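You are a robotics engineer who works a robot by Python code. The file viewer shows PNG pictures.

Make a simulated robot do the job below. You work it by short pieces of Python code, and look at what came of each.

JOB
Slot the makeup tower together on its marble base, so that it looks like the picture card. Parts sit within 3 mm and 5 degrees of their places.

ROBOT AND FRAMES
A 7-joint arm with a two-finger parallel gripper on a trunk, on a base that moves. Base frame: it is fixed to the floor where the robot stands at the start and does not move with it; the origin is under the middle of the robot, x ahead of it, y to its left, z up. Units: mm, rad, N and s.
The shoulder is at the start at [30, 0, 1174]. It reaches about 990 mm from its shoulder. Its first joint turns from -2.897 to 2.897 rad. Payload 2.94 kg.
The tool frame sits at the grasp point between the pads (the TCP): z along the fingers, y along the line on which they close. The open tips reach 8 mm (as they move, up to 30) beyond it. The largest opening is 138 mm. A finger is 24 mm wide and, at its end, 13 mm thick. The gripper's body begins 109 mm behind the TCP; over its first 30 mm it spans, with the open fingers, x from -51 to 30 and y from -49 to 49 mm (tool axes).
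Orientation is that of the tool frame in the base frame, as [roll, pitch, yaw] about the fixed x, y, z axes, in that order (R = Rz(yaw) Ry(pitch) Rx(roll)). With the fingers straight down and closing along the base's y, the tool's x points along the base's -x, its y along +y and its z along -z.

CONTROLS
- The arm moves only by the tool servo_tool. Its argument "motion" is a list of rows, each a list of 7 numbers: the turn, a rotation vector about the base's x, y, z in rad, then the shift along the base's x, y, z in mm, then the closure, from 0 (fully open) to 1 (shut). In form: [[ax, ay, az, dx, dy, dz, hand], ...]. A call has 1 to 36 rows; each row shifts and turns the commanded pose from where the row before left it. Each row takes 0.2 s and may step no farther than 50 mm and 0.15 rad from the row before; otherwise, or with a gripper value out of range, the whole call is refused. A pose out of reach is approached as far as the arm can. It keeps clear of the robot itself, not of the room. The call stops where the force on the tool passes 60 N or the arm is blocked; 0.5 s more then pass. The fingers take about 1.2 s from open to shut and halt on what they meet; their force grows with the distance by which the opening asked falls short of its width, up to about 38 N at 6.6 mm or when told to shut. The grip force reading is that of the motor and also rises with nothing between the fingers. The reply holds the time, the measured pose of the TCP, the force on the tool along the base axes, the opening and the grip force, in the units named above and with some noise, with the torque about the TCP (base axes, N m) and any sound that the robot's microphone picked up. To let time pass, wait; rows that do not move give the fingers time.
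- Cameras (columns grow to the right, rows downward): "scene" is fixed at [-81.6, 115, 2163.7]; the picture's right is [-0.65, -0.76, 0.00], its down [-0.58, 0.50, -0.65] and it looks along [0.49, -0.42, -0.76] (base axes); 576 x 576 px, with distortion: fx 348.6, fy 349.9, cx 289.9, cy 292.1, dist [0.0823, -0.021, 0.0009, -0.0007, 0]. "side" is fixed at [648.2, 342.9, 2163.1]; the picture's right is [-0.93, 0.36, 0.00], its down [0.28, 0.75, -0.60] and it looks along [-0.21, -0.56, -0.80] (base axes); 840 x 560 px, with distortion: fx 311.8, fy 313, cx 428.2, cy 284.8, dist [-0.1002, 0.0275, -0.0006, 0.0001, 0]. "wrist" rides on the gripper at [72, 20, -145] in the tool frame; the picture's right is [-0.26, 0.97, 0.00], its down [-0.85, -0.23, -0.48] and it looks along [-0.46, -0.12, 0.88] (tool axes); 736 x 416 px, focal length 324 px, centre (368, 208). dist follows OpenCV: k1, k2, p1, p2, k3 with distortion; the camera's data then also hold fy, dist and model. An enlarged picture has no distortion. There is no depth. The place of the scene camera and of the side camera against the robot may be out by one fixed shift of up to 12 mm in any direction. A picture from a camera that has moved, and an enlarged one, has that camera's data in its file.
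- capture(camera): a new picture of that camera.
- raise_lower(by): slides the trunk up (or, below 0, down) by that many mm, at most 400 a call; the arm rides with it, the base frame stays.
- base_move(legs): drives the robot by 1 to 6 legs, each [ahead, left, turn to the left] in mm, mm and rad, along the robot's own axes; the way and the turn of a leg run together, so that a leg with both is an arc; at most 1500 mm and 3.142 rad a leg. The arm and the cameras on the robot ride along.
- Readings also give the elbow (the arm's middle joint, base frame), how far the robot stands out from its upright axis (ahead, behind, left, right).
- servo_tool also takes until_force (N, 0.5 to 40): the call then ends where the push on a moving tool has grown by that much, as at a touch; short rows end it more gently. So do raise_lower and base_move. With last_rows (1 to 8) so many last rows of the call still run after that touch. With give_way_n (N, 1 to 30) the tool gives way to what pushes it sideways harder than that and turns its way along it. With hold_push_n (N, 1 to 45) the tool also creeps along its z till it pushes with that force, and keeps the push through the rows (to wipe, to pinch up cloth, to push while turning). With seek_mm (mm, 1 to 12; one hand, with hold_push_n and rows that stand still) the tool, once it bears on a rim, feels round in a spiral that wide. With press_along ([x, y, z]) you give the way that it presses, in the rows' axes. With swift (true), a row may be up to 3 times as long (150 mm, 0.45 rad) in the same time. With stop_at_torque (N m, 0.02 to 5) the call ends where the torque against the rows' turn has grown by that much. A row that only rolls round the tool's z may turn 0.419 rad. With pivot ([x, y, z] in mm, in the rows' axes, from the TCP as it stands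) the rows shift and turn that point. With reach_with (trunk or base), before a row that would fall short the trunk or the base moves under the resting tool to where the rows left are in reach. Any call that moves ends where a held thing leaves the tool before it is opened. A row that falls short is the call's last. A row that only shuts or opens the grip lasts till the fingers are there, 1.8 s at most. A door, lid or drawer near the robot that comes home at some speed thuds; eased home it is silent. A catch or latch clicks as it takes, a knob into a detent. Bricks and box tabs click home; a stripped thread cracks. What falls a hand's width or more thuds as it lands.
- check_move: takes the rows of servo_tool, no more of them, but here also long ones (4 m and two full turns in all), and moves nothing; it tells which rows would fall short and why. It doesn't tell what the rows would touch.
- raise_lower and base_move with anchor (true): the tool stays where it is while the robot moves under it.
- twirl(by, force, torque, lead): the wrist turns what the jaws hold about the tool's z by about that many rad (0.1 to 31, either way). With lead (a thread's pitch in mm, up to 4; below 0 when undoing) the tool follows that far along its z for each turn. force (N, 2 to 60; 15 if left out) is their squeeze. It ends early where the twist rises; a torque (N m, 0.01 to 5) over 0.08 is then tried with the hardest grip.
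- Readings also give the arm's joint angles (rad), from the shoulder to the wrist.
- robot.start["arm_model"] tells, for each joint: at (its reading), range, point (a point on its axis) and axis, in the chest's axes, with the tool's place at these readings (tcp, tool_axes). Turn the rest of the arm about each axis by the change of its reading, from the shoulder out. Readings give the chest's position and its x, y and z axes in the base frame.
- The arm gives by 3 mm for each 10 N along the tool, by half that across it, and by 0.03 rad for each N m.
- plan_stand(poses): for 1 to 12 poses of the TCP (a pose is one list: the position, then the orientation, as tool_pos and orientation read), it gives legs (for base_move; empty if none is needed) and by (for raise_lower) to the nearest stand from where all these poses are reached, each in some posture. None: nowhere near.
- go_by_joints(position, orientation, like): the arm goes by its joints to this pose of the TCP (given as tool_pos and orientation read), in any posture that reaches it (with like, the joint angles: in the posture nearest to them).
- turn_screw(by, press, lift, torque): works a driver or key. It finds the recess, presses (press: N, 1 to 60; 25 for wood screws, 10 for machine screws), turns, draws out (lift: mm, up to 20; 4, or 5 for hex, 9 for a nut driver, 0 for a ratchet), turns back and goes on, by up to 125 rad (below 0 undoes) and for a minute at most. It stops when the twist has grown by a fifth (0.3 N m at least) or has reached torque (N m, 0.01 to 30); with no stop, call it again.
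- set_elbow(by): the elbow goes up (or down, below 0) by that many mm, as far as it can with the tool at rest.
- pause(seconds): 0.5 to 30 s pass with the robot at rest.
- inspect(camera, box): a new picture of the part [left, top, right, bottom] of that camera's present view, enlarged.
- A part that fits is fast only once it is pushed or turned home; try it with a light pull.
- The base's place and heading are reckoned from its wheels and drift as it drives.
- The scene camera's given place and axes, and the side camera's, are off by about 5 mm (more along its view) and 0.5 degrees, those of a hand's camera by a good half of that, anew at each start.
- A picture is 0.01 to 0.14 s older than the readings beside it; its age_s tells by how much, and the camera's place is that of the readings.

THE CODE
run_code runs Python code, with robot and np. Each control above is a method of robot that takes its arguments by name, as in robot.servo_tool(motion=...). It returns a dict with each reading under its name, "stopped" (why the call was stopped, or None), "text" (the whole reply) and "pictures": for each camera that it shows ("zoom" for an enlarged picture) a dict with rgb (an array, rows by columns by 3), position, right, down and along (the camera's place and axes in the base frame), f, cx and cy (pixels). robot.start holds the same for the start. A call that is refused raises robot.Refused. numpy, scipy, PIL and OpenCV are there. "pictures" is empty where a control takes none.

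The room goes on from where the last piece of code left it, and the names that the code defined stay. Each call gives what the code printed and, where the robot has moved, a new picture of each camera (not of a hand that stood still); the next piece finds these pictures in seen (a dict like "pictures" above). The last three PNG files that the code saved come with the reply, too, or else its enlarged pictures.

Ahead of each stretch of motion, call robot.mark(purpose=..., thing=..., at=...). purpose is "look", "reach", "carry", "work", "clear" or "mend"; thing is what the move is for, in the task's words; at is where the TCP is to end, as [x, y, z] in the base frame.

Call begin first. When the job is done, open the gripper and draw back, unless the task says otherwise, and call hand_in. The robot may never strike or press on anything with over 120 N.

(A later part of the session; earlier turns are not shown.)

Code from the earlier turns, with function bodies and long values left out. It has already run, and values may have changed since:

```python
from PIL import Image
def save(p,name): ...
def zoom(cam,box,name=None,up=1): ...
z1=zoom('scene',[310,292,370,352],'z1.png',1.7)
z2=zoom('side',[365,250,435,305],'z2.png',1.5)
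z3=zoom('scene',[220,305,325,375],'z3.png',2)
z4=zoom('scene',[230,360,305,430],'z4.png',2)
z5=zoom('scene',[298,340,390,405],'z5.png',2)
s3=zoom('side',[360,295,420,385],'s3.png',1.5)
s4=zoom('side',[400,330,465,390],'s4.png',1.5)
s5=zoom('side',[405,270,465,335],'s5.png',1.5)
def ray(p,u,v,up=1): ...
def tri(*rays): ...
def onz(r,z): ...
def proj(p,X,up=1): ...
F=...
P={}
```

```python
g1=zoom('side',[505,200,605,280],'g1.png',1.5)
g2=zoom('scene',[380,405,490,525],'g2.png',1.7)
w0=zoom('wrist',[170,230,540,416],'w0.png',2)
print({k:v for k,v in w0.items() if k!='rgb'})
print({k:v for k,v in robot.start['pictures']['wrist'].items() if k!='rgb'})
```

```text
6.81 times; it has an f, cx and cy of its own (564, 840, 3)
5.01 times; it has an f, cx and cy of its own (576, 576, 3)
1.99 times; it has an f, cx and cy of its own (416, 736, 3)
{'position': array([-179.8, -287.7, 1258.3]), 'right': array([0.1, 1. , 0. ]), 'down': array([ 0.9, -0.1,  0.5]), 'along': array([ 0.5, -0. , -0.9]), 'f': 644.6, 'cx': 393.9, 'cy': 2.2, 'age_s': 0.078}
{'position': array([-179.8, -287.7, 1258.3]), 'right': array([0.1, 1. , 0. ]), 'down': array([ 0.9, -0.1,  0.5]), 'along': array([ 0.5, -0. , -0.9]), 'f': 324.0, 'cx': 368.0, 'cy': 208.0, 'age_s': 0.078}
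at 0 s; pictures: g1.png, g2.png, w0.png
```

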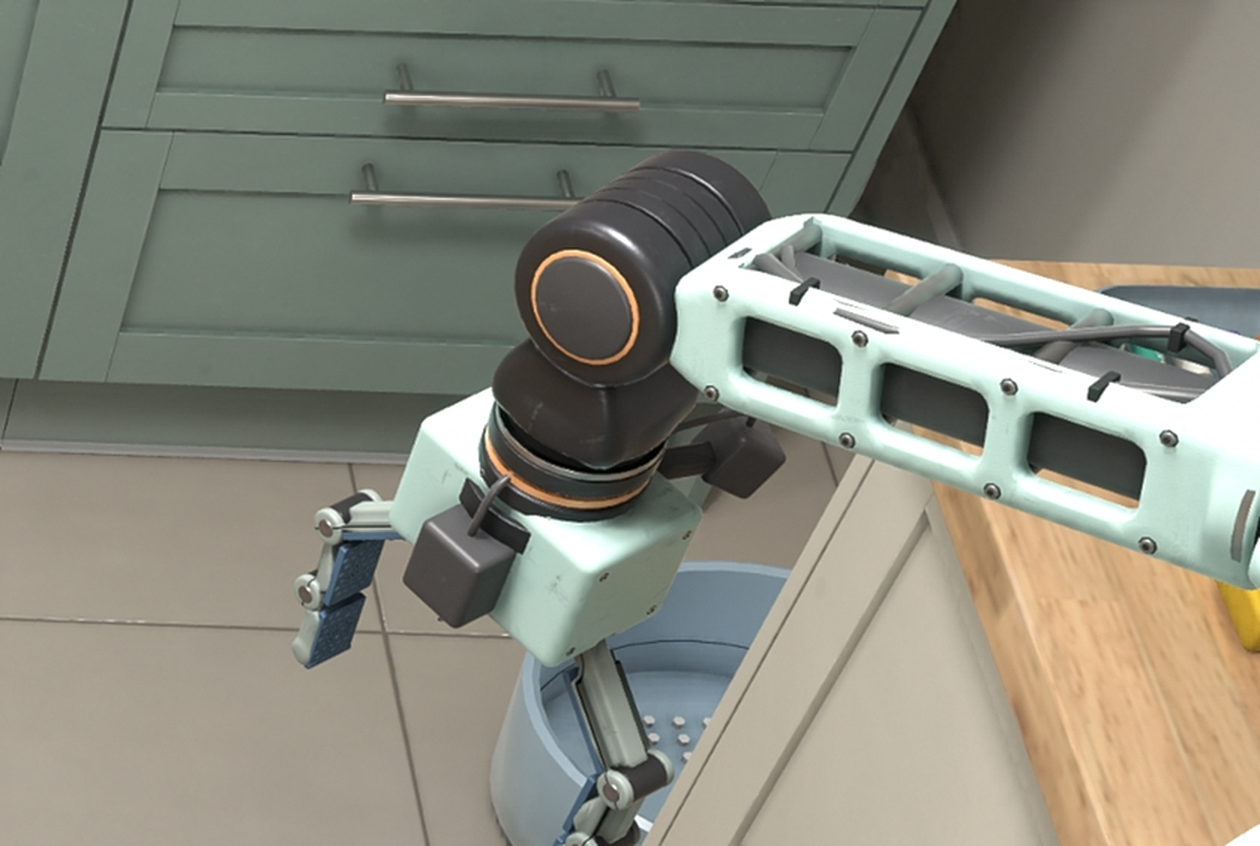

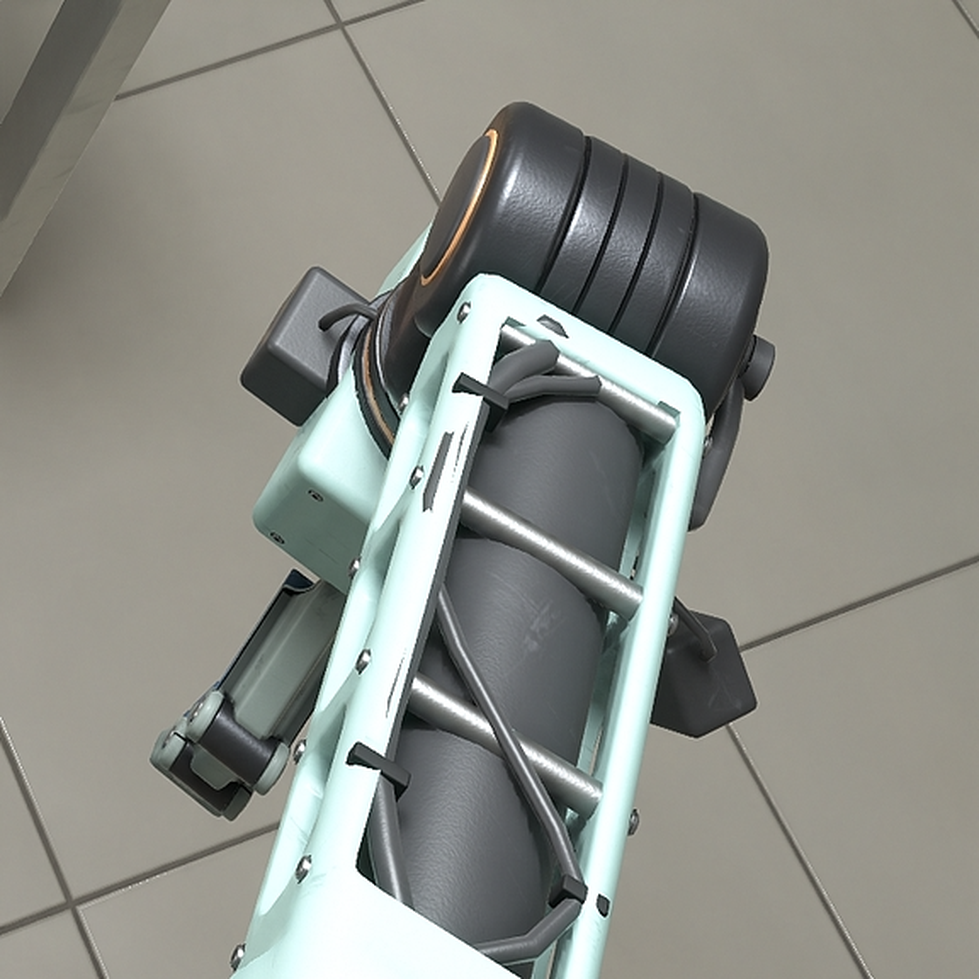

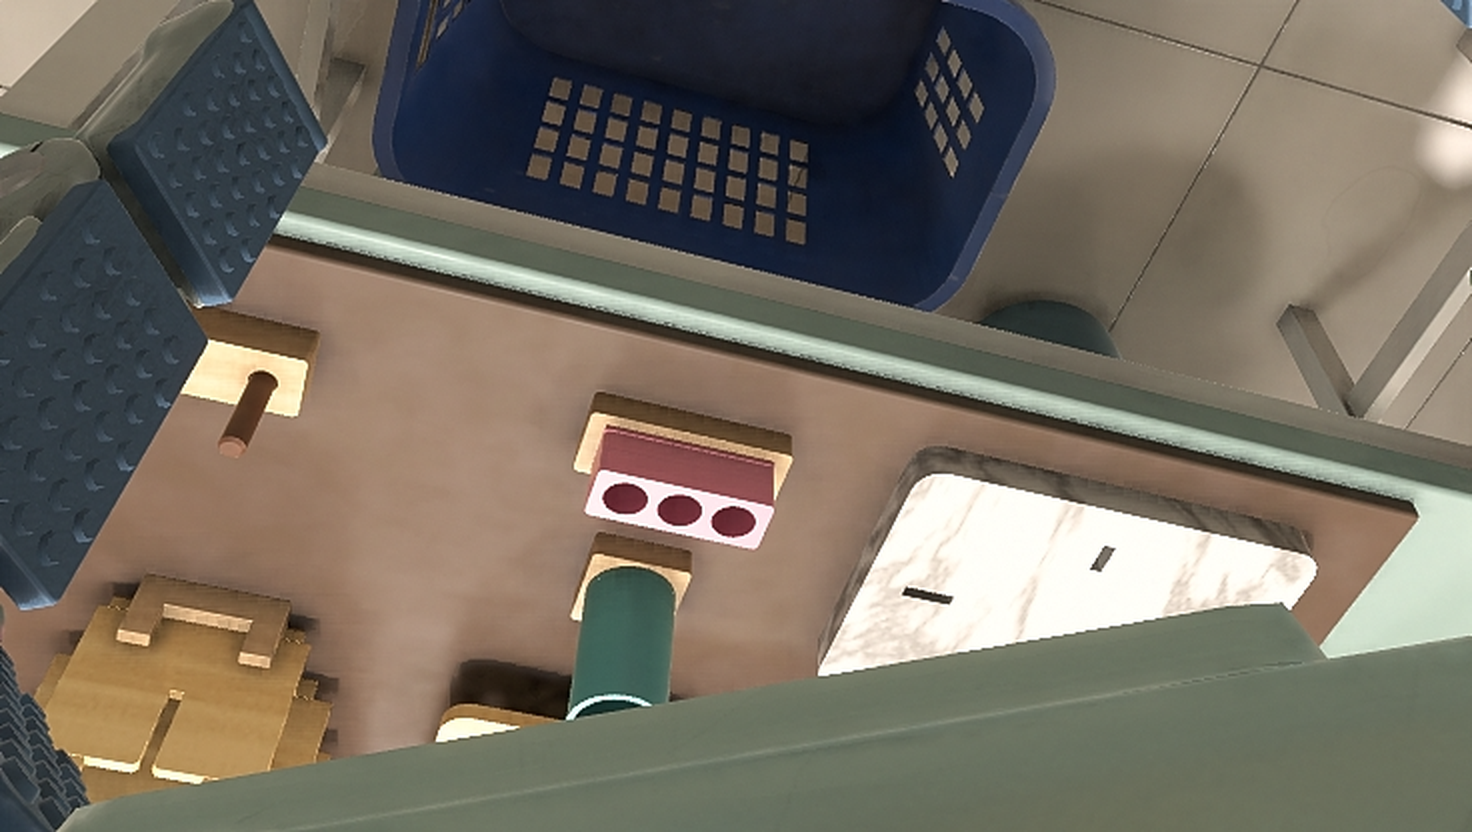

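```python
w1=zoom('wrist',[180,280,300,410],'w1.png',2)
w2=zoom('wrist',[280,300,400,395],'w2.png',2)
w3=zoom('wrist',[375,305,525,385],'w3.png',2)
with np.printoptions(precision=5): print({k:v for k,v in w1.items() if k!='rgb'}); print(robot.start['tool_pos'],robot.start['orientation'])
```

```text
3.20 times; it has an f, cx and cy of its own (416, 736, 3)
4.38 times; it has an f, cx and cy of its own (416, 736, 3)
4.91 times; it has an f, cx and cy of its own (416, 736, 3)
{'position': array([-179.8, -287.7, 1258.3]), 'right': array([0.1042, 0.9946, 0.0091]), 'down': array([ 0.8816, -0.0966,  0.462 ]), 'along': array([ 0.4603, -0.0401, -0.8868]), 'f': 1036.9, 'cx': 777.6, 'cy': -230.4, 'age_s': 0.078}
[-108.4, -293.5, 1112.1] [3.128, -0.013, -2.982]
at 0 s; pictures: w1.png, w2.png, w3.png
```

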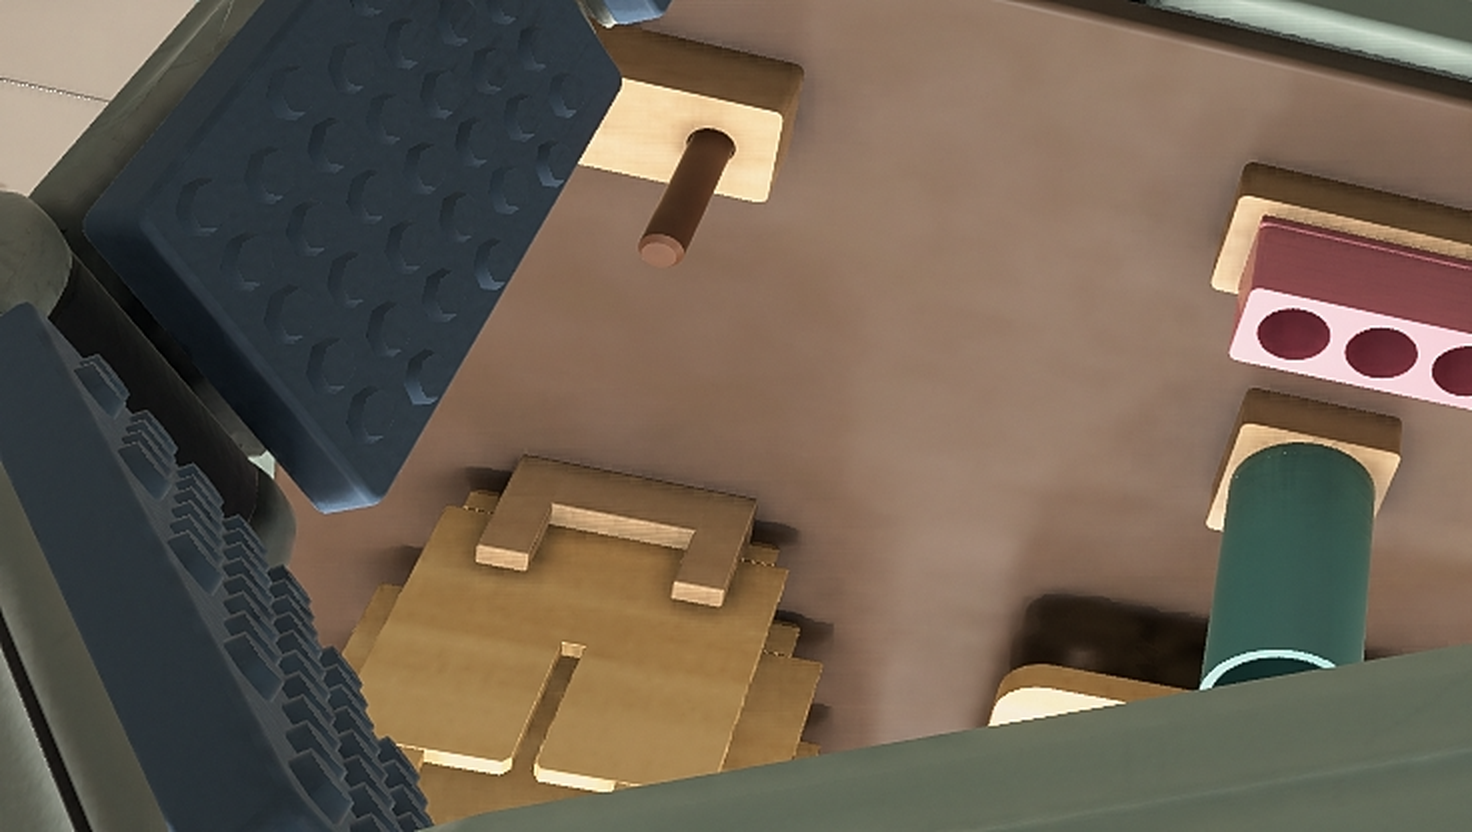

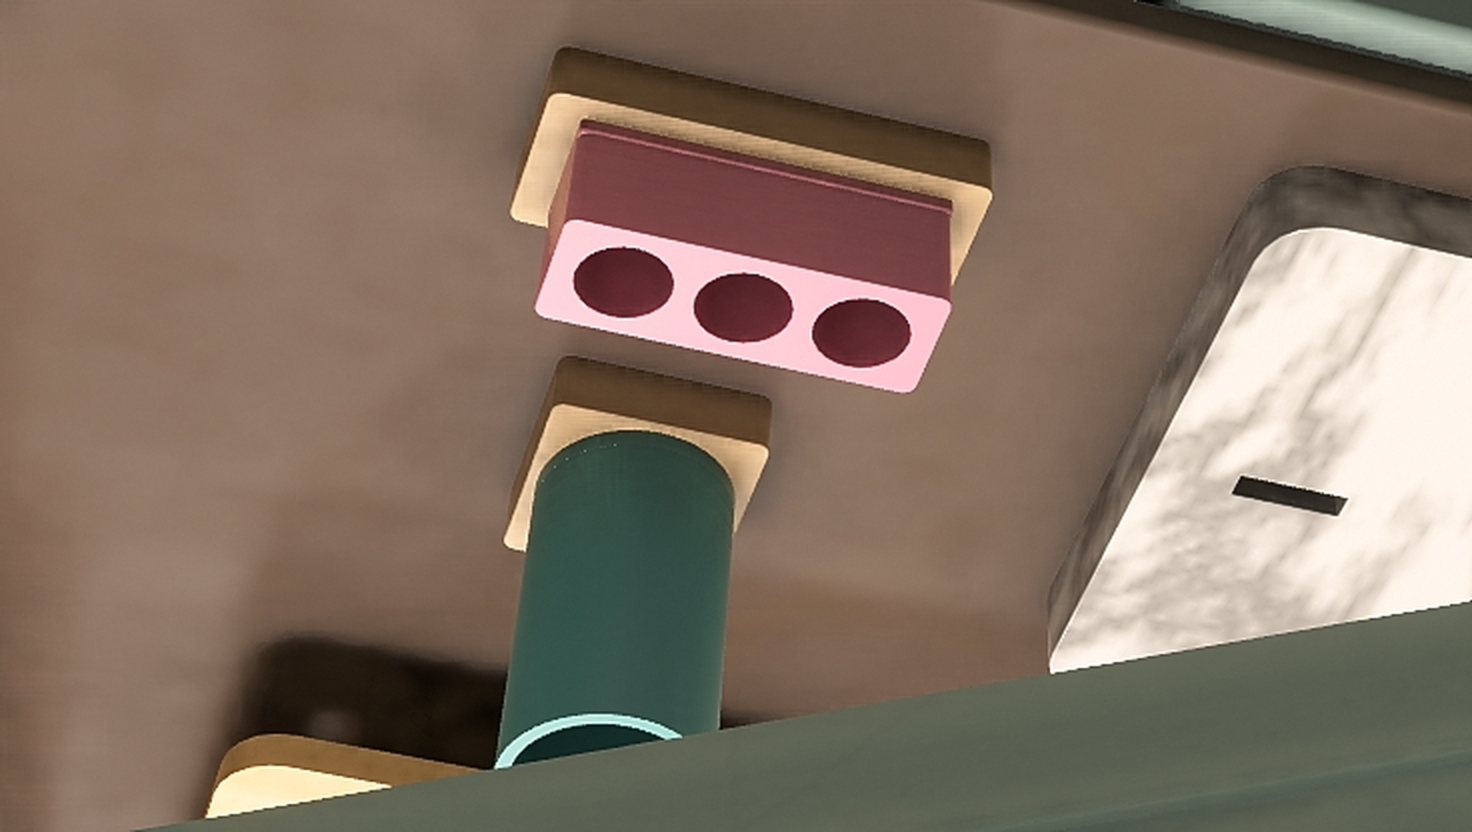

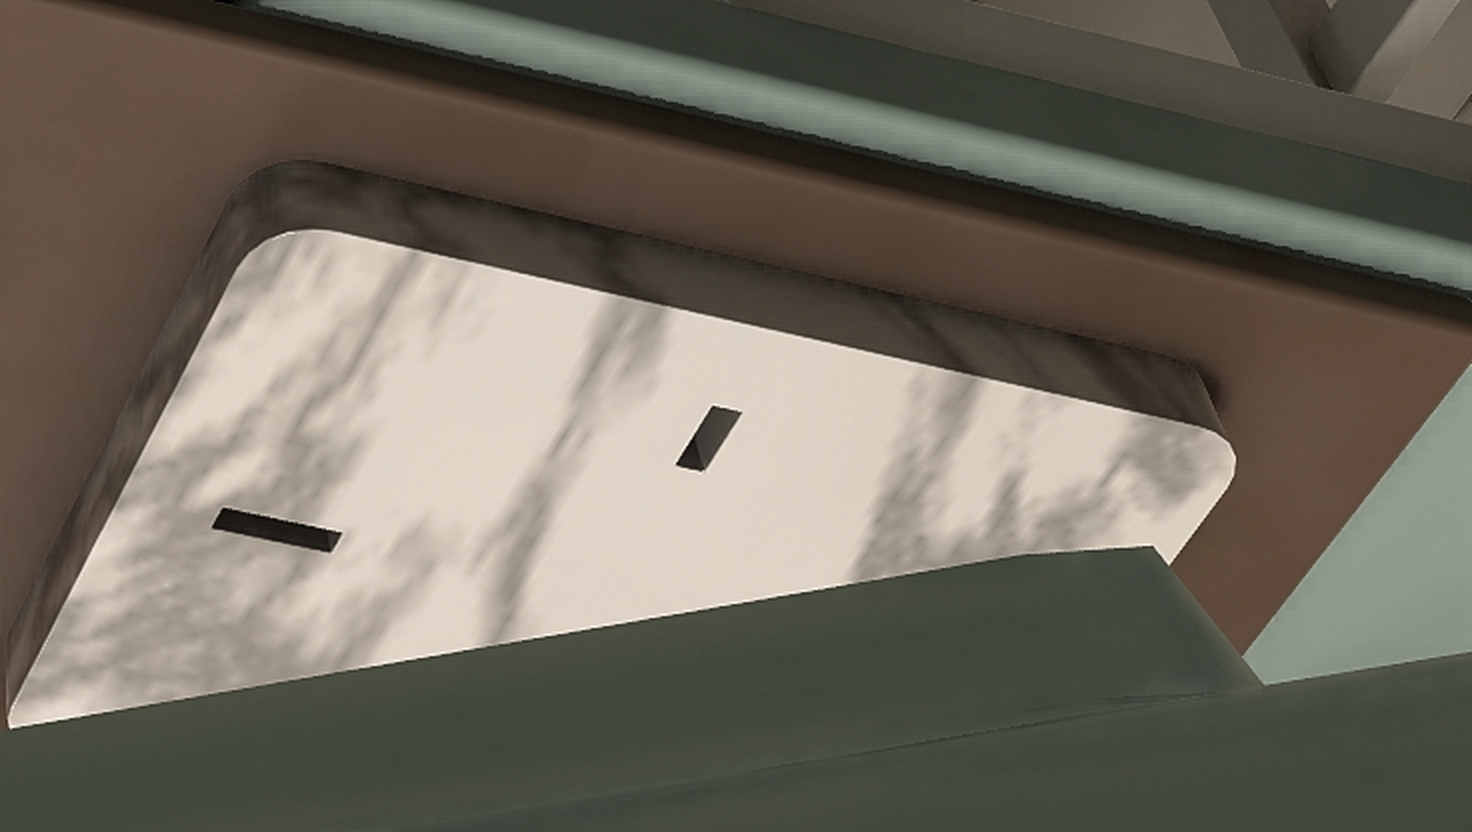

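```python
from scipy.optimize import least_squares
from scipy.spatial.transform import Rotation as Rot
import cv2
def camR(p):
    R=np.array([p['right'],p['down'],p['along']],float).T
    U,_,Vt=np.linalg.svd(R);return U@Vt
def camname(p):
    if np.allclose(p['position'],[-81.6,115,2163.7],atol=.2):return 'scene'
    if np.allclose(p['position'],[648.2,342.9,2163.1],atol=.2):return 'side'
    return 'wrist'
CAL={k:np.zeros(6) for k in ['scene','side','wrist']}
def campose(p,cal=None):
    cal=cal or CAL
    if '_R' not in p: p['_R']=camR(p);p['_n']=p.get('_n') or camname(p)
    c=cal[p['_n']];R=p['_R']
    return np.array(p['position'],float)+R@c[:3],R@Rot.from_rotvec(c[3:]).as_matrix()
def ray(p,u,v,up=1):
    o,R=campose(p)
    d=R@np.array([((u+.5)/up-p['cx'])/p['f'],((v+.5)/up-p['cy'])/p['f'],1]);return o,d/np.linalg.norm(d)
def proj(p,X,up=1,cal=None):
    o,R=campose(p,cal);d=(np.array(X,float)-o)@R
    return np.stack([(p['cx']+p['f']*d[...,0]/d[...,2])*up-.5,(p['cy']+p['f']*d[...,1]/d[...,2])*up-.5],-1)
OBS=[(k,)+o for k,v in F.items() for o in v]
OBS+=[('p1',w1,661,253,2),('p1b',w1,710,146,2),('h3',w2,623,282,2),('h2',w2,743,307.5,2),('h1',w2,861,332.5,2),('bR',w3,277,530,2),('bN',w3,709,439,2)]
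PLANES=[['bR','bL','bF','bN'],['mR','mR2','mL2','mL','mF','mF2','mN2','mN','mh1','mh2','tR','tL','tF','tN','tC'],['AL','AR','CL','CR']]
def BA(OBS):
    names=sorted({o[0] for o in OBS});ix={n:i for i,n in enumerate(names)}
    def un(x): return {'scene':x[:6],'side':x[6:12],'wrist':x[12:18]},x[18:].reshape(-1,3)
    def res(x):
        cal,X=un(x);r=[]
        for n,p,u,v,up in OBS:
            s=2.5 if n[0] in 'ABCDp' else 0.8
            r+=list((proj(p,X[ix[n]],up,cal)-[u,v])/s)
        for k,(st,sr) in {'scene':(8,.007),'side':(8,.007),'wrist':(2,.004)}.items(): r+=list(cal[k][:3]/st)+list(cal[k][3:]/sr)
        for pl in PLANES:
            z=np.array([X[ix[n],2] for n in pl]);r+=list((z-z.mean())/.1)
        return np.array(r)
    x0=np.concatenate([CAL['scene'],CAL['side'],CAL['wrist']]+[P[n] for n in names])
    s=least_squares(res,x0,x_scale='jac');cal,X=un(s.x)
    print('cost',s.cost,len(s.fun))
    return cal,{n:X[ix[n]] for n in names}
cal,P=BA(OBS);CAL.update(cal)
for k in cal: print(k,cal[k][:3],np.degrees(cal[k][3:]).round(2))
d=(P['bL']-P['bR'])+(P['mL']-P['mR'])+(P['tL']-P['tR']);TH=np.arctan2(d[1],d[0])-np.pi/2;print(np.degrees(TH))
RT=Rot.from_euler('z',TH).as_matrix()
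def T(x): return np.array(x,float)@RT
def W(x): return np.array(x,float)@RT.T
for k in P: print(k,T(P[k]))
zm=P['mL'][2];zb=P['bL'][2]
print('mid edges',[T(onz(ray(z3,u,v,2),zm)) for u,v in [(575,610),(760,387),(1060,480),(870,708)]])
print('top edges',[T(onz(ray(z3,u,v,2),zm)) for u,v in [(82,715),(250,532),(497,610),(330,790)]])
print('base edges',[T(onz(ray(z4,u,v,2),zb)) for u,v in [(150,700),(480,293),(958,470),(640,886)]])
```

```text
cost 6.399587959997471 195
scene [ 0.3 -0.7  0.4] [-0.5  0.1  0.1]
side [-1.5 -1.3  0.4] [ 0.2 -0.2  0.1]
wrist [ 0.1 -0.1 -0. ] [-0.1  0.1 -0. ]
-23.696168082268994
AL [ 742.9 -350.6  921.1]
AR [ 742.3 -517.4  921.1]
BL [ 697.8 -376.2  919.1]
BR [ 697.3 -491.2  919.6]
CL [ 653.5 -373.5  921.1]
CR [ 653.  -494.3  921.1]
DL [ 608.2 -400.   896.6]
DR [ 608.6 -468.   895.8]
bF [526.8 -12.1 813.7]
bL [475.1  62.6 813.7]
bN [423.1 -12.1 813.7]
bR [474.9 -86.9 813.7]
cup [ 524.2 -231.3  880.2]
h1 [ 424.7 -205.4  838.1]
h2 [ 424.6 -231.3  838.2]
h3 [ 424.7 -257.2  838.3]
mF [ 749.6 -201.1  835. ]
mF2 [ 732.7 -201.1  835. ]
mL [ 688.8 -117.5  835. ]
mL2 [ 688.7 -151.2  835. ]
mN [ 627.8 -201.1  835. ]
mN2 [ 644.8 -201.1  835. ]
mR [ 688.9 -284.7  835. ]
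mR2 [ 688.7 -250.9  835. ]
mh1 [ 641.8 -221.   835. ]
mh2 [ 641.9 -280.8  835. ]
p1 [ 424.6 -428.1  855.9]
p1b [ 424.1 -428.4  816.9]
p2 [ 424.4 -471.7  856.1]
p2b [ 424.  -471.6  817.2]
tC [698.8  18.1 835. ]
tF [732.9  18.3 835. ]
tL [698.9  75.8 835. ]
tN [664.8  18.  835. ]
tR [698.9 -39.7 835. ]
mid edges [array([686.4, -96.6, 835. ]), array([ 768.7, -200. ,  835. ]), array([ 687.4, -304.6,  835. ]), array([ 608.4, -196.1,  835. ])]
top edges [array([697.5, 102.1, 835. ]), array([761.5,  20.5, 835. ]), array([695.7, -66.6, 835. ]), array([636. ,  16.1, 835. ])]
base edges [array([473.5,  97.5, 813.7]), array([559.6, -12.4, 813.7]), array([ 472. , -121.6,  813.7]), array([389. , -11. , 813.7])]
at 0 s; pictures: none, as the robot has not moved
```

```python
from PIL import ImageDraw
def rect(p,axis,val,ra,rb,s=5,name=None,grid=10):
    # axis 'u': plane u=val, image x = -v (ra = vmax,vmin), y=-z ; 'z': image x=-v, y=-u ; 'v': image x=u, y=-z
    a=np.arange(0,abs(ra[1]-ra[0])*s)/s*np.sign(ra[1]-ra[0])+ra[0]; b=np.arange(0,abs(rb[1]-rb[0])*s)/s*np.sign(rb[1]-rb[0])+rb[0]
    A,B=np.meshgrid(a,b);C=np.full_like(A,val)
    X={'u':(C,A,B),'z':(B,A,C),'v':(A,C,B)}[axis]
    uv=proj(p,W(np.stack(X,-1))).astype(np.float32)
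    im=cv2.remap(np.asarray(p['rgb']).astype(np.uint8),uv[...,0],uv[...,1],cv2.INTER_CUBIC)
    I=Image.fromarray(im)
    if grid:
        D=ImageDraw.Draw(I,'RGBA')
        for g in range(int(np.ceil(min(ra)/grid)*grid),int(max(ra))+1,grid):
            x=abs(g-ra[0])*s;D.line([x,0,x,I.height],fill=(0,0,255,50));D.text((x+2,2),str(g),fill=(255,0,0,255))
        for g in range(int(np.ceil(min(rb)/grid)*grid),int(max(rb))+1,grid):
            y=abs(g-rb[0])*s;D.line([0,y,I.width,y],fill=(0,0,255,50));D.text((2,y+1),str(g),fill=(255,0,0,255))
    if name:I.save(name)
    return I
def stack(ims,name,h=False):
    if h: I=Image.new('RGB',(sum(i.width for i in ims),max(i.height for i in ims)))
    else: I=Image.new('RGB',(max(i.width for i in ims),sum(i.height for i in ims)))
    o=0
    for i in ims: I.paste(i,(o,0) if h else (0,o));o+=i.width if h else i.height
    I.save(name)
stack([rect(z1,'u',742.6-3.1,(-325,-545),(930,795),5),rect(z1,'u',697.6-3.1,(-325,-545),(930,795),5)],'r1.png')
stack([rect(z1,'u',653.2-3.1,(-325,-545),(930,795),5),rect(z1,'u',608.4-3.1,(-325,-545),(930,795),5)],'r2.png')
stack([rect(w1,'u',608.4-3.1,(-325,-545),(930,795),5),rect(w2,'u',608.4,(-200,-420),(850,795),5)],'r3.png')
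print('mat corner',T(tri(ray(w0,1418,512,2),ray(zoom('side',[440,380,465,400],'mc.png'),420,282,1))[0]))
import os;os.remove('mc.png')
print('pinblock bottom corner',T(tri(ray(z5,822,719,2),ray(w1,802,66,2),ray(s5,793,281,1.5))[0]))
print('holder block bottom corner',T(tri(ray(z5,173,921,2),ray(w2,988,141,2),ray(s5,790,769,1.5))[0]))
print('holder block top corner',T(tri(ray(z5,170,906,2),ray(w2,990,186,2),ray(s5,791,753,1.5))[0]))
```

```text
14.32 times; it has an f, cx and cy of its own (564, 840, 3)
mat corner [367.9 130.3 802.3]
pinblock bottom corner [ 407.3 -412.   797. ]
holder block bottom corner [ 405.4 -183.   796.6]
holder block top corner [ 405.6 -182.3  809.3]
at 0 s; pictures: r1.png, r2.png, r3.png
```

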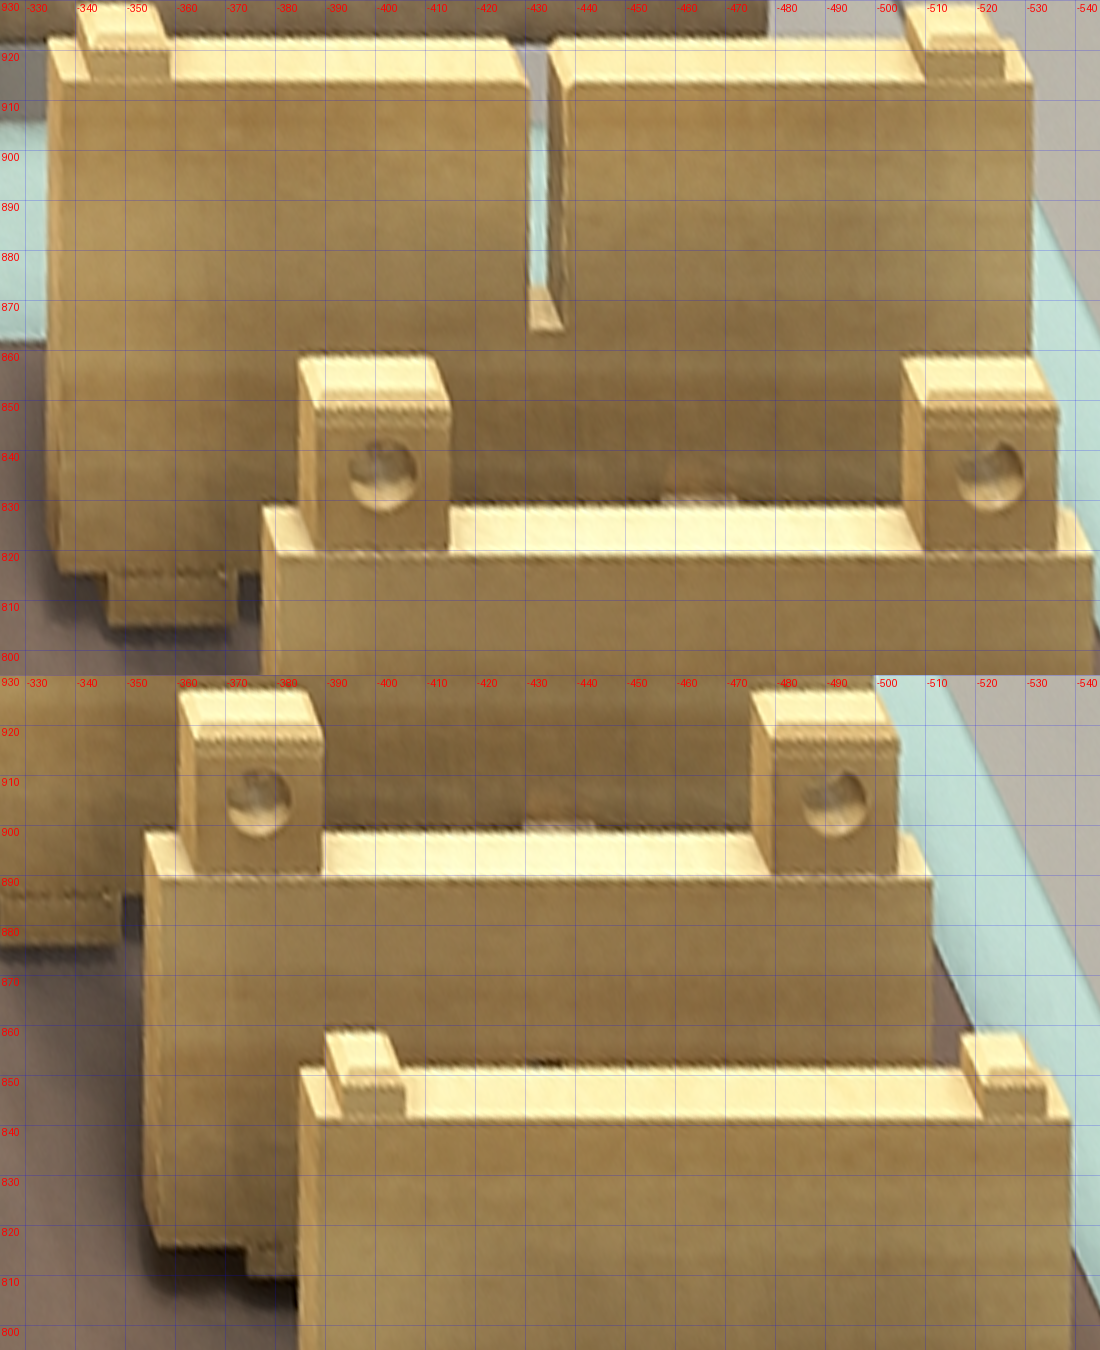

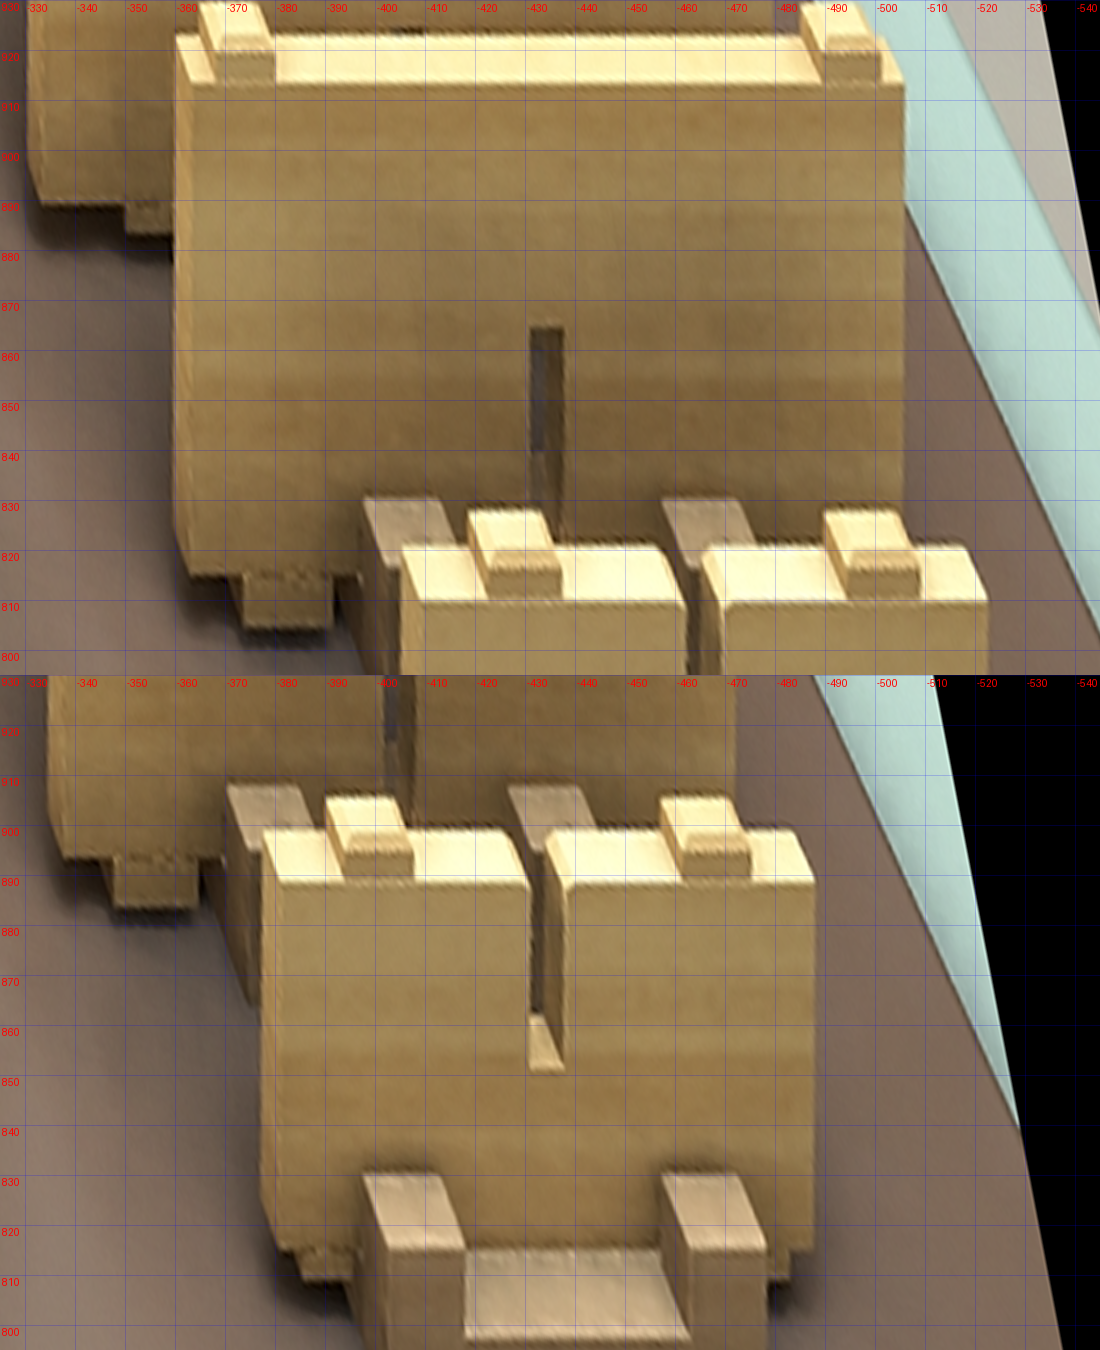

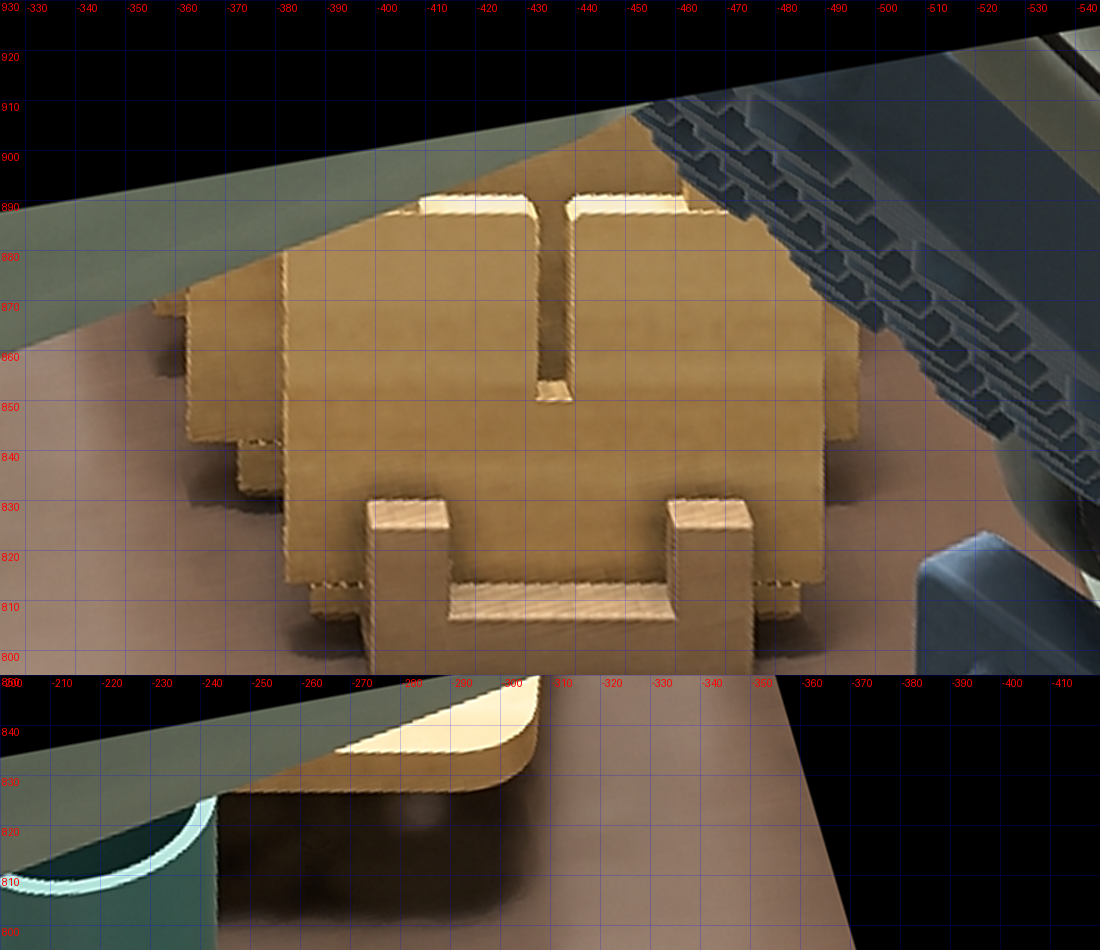

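```python
AM=robot.start['arm_model'];q0=np.array(AM['at']);JP=np.array(AM['point']);JA=np.array(AM['axis']);JA/=np.linalg.norm(JA,axis=1)[:,None];JR=np.array(AM['range'])
R0=np.array(AM['tool_axes']).T;t0=np.array(AM['tcp'])
print(R0.round(3).tolist(),Rot.from_euler('xyz',robot.start['orientation']).as_matrix().round(3).tolist())
def fk(q):
    R=np.eye(3);t=np.zeros(3);pts=[];axs=[]
    for i in range(7):
        pts.append(R@JP[i]+t);axs.append(R@JA[i])
        Ri=Rot.from_rotvec(JA[i]*(q[i]-q0[i])).as_matrix()
        t=t+R@(JP[i]-Ri@JP[i]);R=R@Ri
    return R@t0+t,R@R0,np.array(pts),np.array(axs)
for j4 in [0.035,.2,.35,.5,.7,.9,1.2,2.565]:
    q=q0.copy();q[3]=j4;_,_,pts,_=fk(q);print(j4,round(np.linalg.norm(pts[5]-pts[1]),1))
def ori(z,x):
    z=np.array(z,float);z/=np.linalg.norm(z);x=np.array(x,float);x=x-z*(x@z);x/=np.linalg.norm(x)
    return np.array([x,np.cross(z,x),z]).T
def pose6(p,R): return list(W(p))+list(Rot.from_matrix(RT@R).as_euler('xyz'))
rad=np.radians
RV=ori([0,0,-1],[0,-1,0]);RU=ori([0,0,-1],[-1,0,0])
def RH(phi,al): 
    phi,al=rad(phi),rad(al);return ori([np.cos(phi)*np.cos(al),np.sin(phi)*np.cos(al),-np.sin(al)],[np.sin(phi),-np.cos(phi),0])
PO={'Ap':([742.6,-434,915],RV),'Aup':([742.6,-434,1000],RV),'Apl':([475,-12,915],RV),'Cpl':([475,-12,1040],RU),
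'Mp':([625,-278,835],RH(21,13)),'Mpre':([570,-299,850],RH(21,13)),'Mpl':([411,-89,917],RH(21,0)),'Bpl':([475,-34,1090],RV),
'Tp':([699,18,835],RV),'pin':([424,-420,860],ori([0,-1,-1],[0,-1,1])),'pinI':([400,45,1030],ori([1,0,-1],[-1,0,-1])),'hold':([424,-231,850],RV)}
r=robot.plan_stand(poses=[pose6(*v) for v in PO.values()]);print(r['text'])
r=robot.plan_stand(poses=[pose6(*v) for k,v in PO.items() if k!='Tp']);print(r['text'])
r=robot.plan_stand(poses=[pose6(*v) for k,v in PO.items() if k!='Mpl']);print(r['text'])
rb=zoom('side',[440,210,740,460],'rb.png',1.6)
rb2=zoom('scene',[200,400,480,576],'rb2.png',1.6)
```

```text
[[-0.987, -0.16, -0.014], [-0.161, 0.987, 0.011], [0.012, 0.014, -1.0]] [[-0.987, -0.159, -0.015], [-0.159, 0.987, 0.011], [0.013, 0.014, -1.0]]
0.035 711.1
0.2 713.3
0.35 711.1
0.5 704.9
0.7 690.4
0.9 669.1
1.2 624.6
2.565 267.6
legs: None
by: None
legs: [[-150.0, -450.0, 0.0], [0.0, 0.0, -0.262]]
by: 0.0
legs: None
by: None
2.07 times; it has an f, cx and cy of its own (564, 840, 3)
2.10 times; it has an f, cx and cy of its own (576, 576, 3)
at 0 s; pictures: scene, wrist, side, rb.png, rb2.png
```

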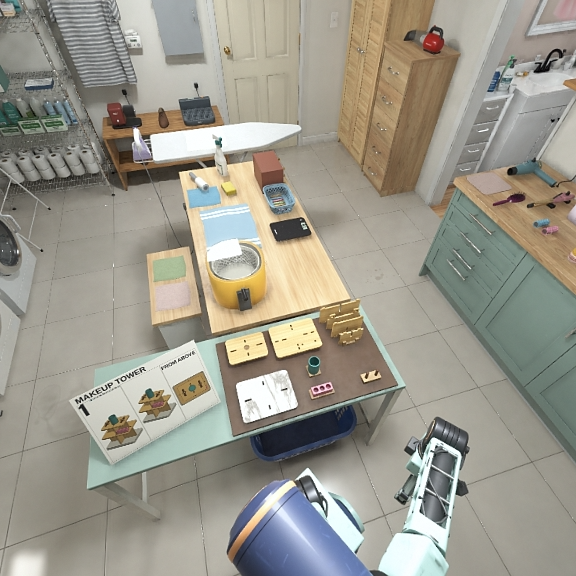

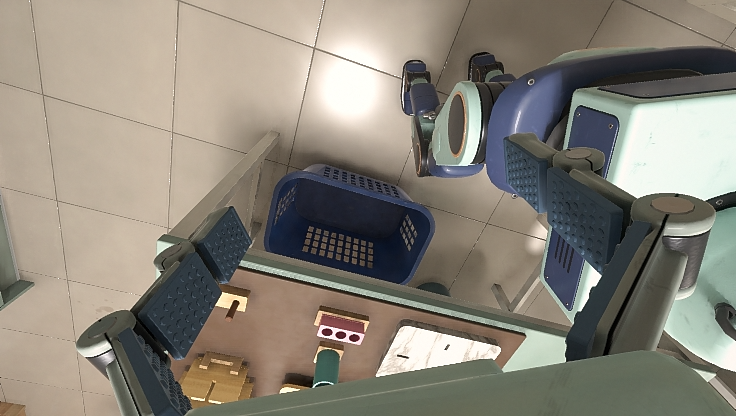

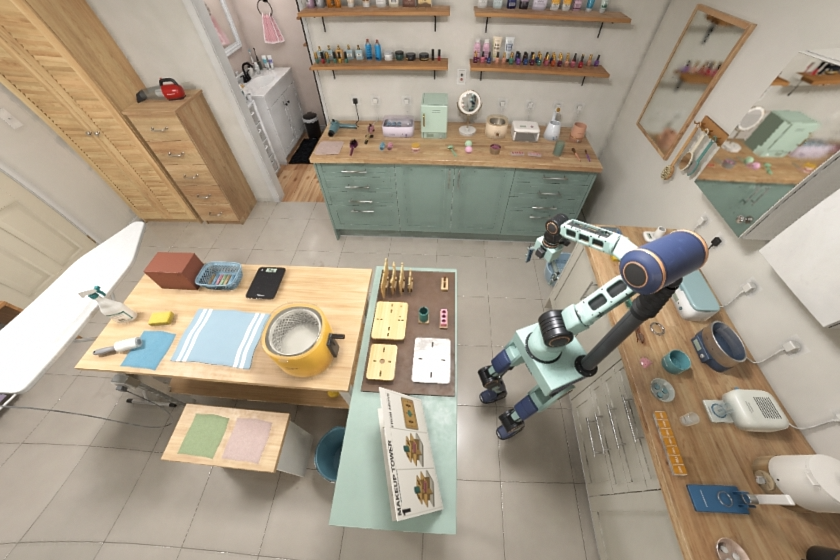

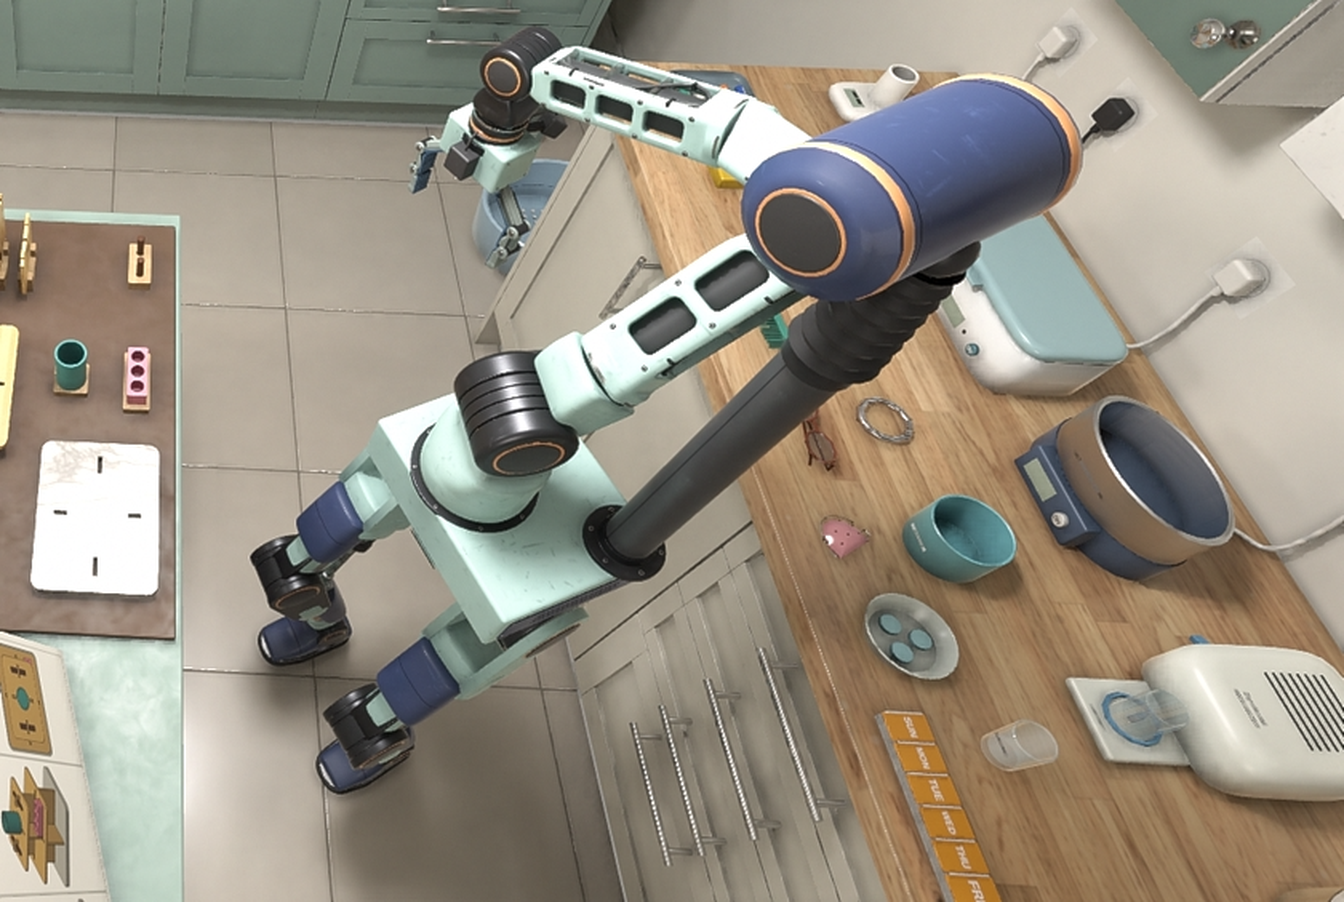

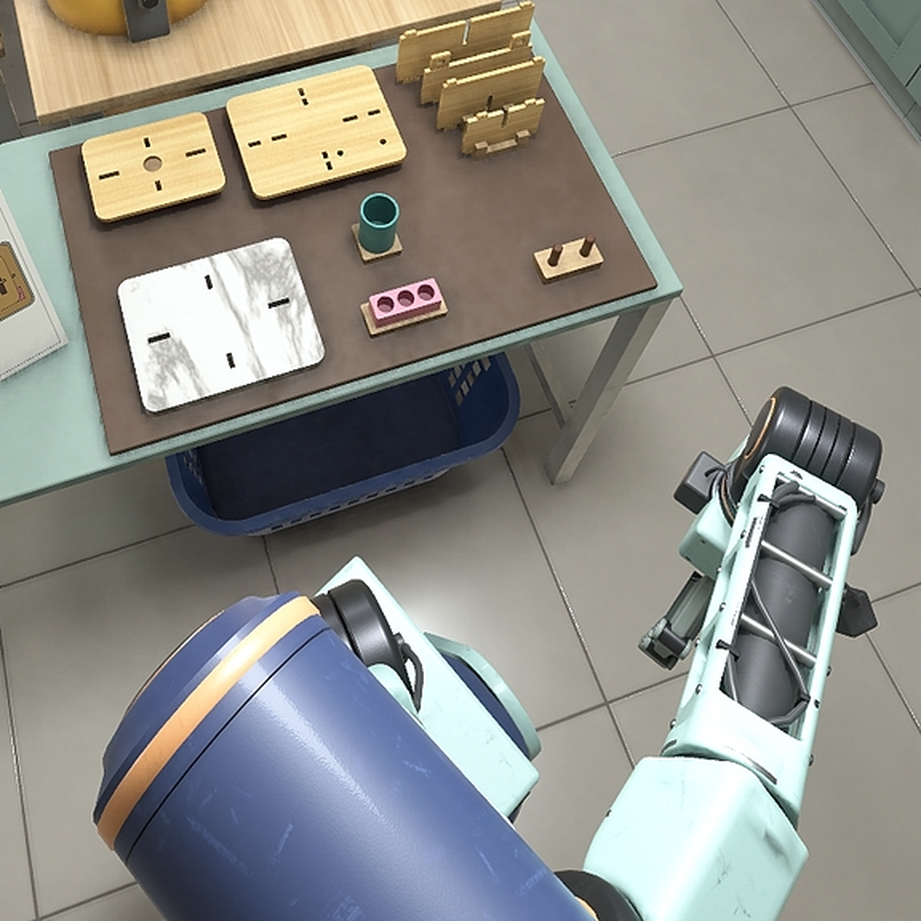

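```python
print('counter edge z=900',[onz(ray(rb,u,v,1.6),900) for u,v in [(620,140),(745,510),(870,880)]])
print('counter foot',[onz(ray(rb,u,v,1.6),0) for u,v in [(478,343),(565,650),(640,890)]],'bucket',onz(ray(rb,480,230,1.6),150))
print('table edge',[T(onz(ray(rb,u,v,1.6),793)) for u,v in [(180,217),(183,880)]])
print('basket',T(onz(ray(rb2,360,513,1.6),250)),'leg',T(onz(ray(rb2,556,483,1.6),0)))
ST={'r':robot.start}
def cur():
    r=ST['r'];return T(r['tool_pos']),RT.T@Rot.from_euler('xyz',r['orientation']).as_matrix()
def hand(op): return float(np.clip(1-op/138,0,1))
def mkrows(wps,h0,p=None,R=None,step=38,rstep=0.12,blend=1,ease=True):
    # wps: (pos, R, closure) in the table frame; a smoothed path through them
    if p is None:p,R=cur()
    Ps=[np.array(p,float)]+[np.array(w[0],float) for w in wps];Rs=[R]+[w[1] for w in wps];Hs=[h0]+[w[2] for w in wps]
    rv=[Rot.from_matrix(Rs[i+1]@Rs[i].T).as_rotvec() for i in range(len(wps))]
    L=[max(np.linalg.norm(Ps[i+1]-Ps[i])/(wps[i][3] if len(wps[i])>3 else step),np.linalg.norm(rv[i])/rstep,abs(Hs[i+1]-Hs[i])/.17,1e-3) for i in range(len(wps))]
    S=np.concatenate([[0],np.cumsum(L)]);n=int(np.ceil(S[-1]+(1 if ease else 0)))
    w=np.ones(n)
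    if ease and n>2:w[0]=w[-1]=.5
    s=np.cumsum(w)/w.sum()*S[-1];rows=[];pp,RR=Ps[0],Rs[0]
    for x in s:
        i=min(np.searchsorted(S,x-1e-9)-1,len(wps)-1);i=max(i,0);f=(x-S[i])/L[i]
        pn=Ps[i]+f*(Ps[i+1]-Ps[i]);Rn=Rot.from_rotvec(rv[i]*f).as_matrix()@Rs[i]
        rows.append([float(a) for a in list(W(Rot.from_matrix(Rn@RR.T).as_rotvec()))+list(W(pn-pp))+[np.clip(Hs[i]+f*(Hs[i+1]-Hs[i]),0,1)]]);pp,RR=pn,Rn
    return rows
def show(r,Rref=None):
    ST['r']=r;p,R=cur()
    s=f"t={r['time']} stop={r['stopped']} p={p} F={T(r['ft_force'])} M={np.round(T(r['ft_torque']),3).tolist()} open={r['opening']} ff={r['finger_force']} q={r['joint angles']} elbow={T(r['elbow'])}"
    if Rref is not None:s+=f" dR(deg)={np.degrees(Rot.from_matrix(R@Rref.T).as_rotvec()).round(2).tolist()}"
    print(s)
    for k in r:
        if k not in robot.start: print('  ',k,':',r[k])
    return r
def go(wps,h0,kw={},**k):
    rows=mkrows(wps,h0,**k);r=robot.servo_tool(motion=rows,**kw);return show(r,wps[-1][1])
print(cur())
Rz=lambda a:Rot.from_euler('z',a,degrees=True).as_matrix()
rows=mkrows([(T([150,-330,1110]),Rz(-15)@RV,.3),(T([430,-150,1090]),Rz(10)@RV,.6),(T([600,20,1060]),Rz(23.7)@RV,hand(26))],0)
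print(len(rows),robot.check_move(motion=rows)['text'])
```

```text
counter edge z=900 [array([-621.2, -476.4,  900. ]), array([-344.6,  127.5,  900. ]), array([-171.2,  506.2,  900. ])]
counter foot [array([-748.8, -612.3,    0. ]), array([-491.1,   87.4,    0. ]), array([-356.6,  488.9,    0. ])] bucket [-847.5 -831.   150. ]
table edge [array([ 356.1, -571. ,  793. ]), array([357.2, 419.3, 793. ])]
basket [ 357.7 -175.   250. ] leg [ 365.  -554.7    0. ]
(array([  18.7, -312.3, 1112.1]), array([[-0.8, -0.5, -0. ],
       [-0.5,  0.8,  0. ],
       [ 0. ,  0. , -1. ]]))
24 every row is in reach
at 0 s; pictures: scene, wrist, side
```

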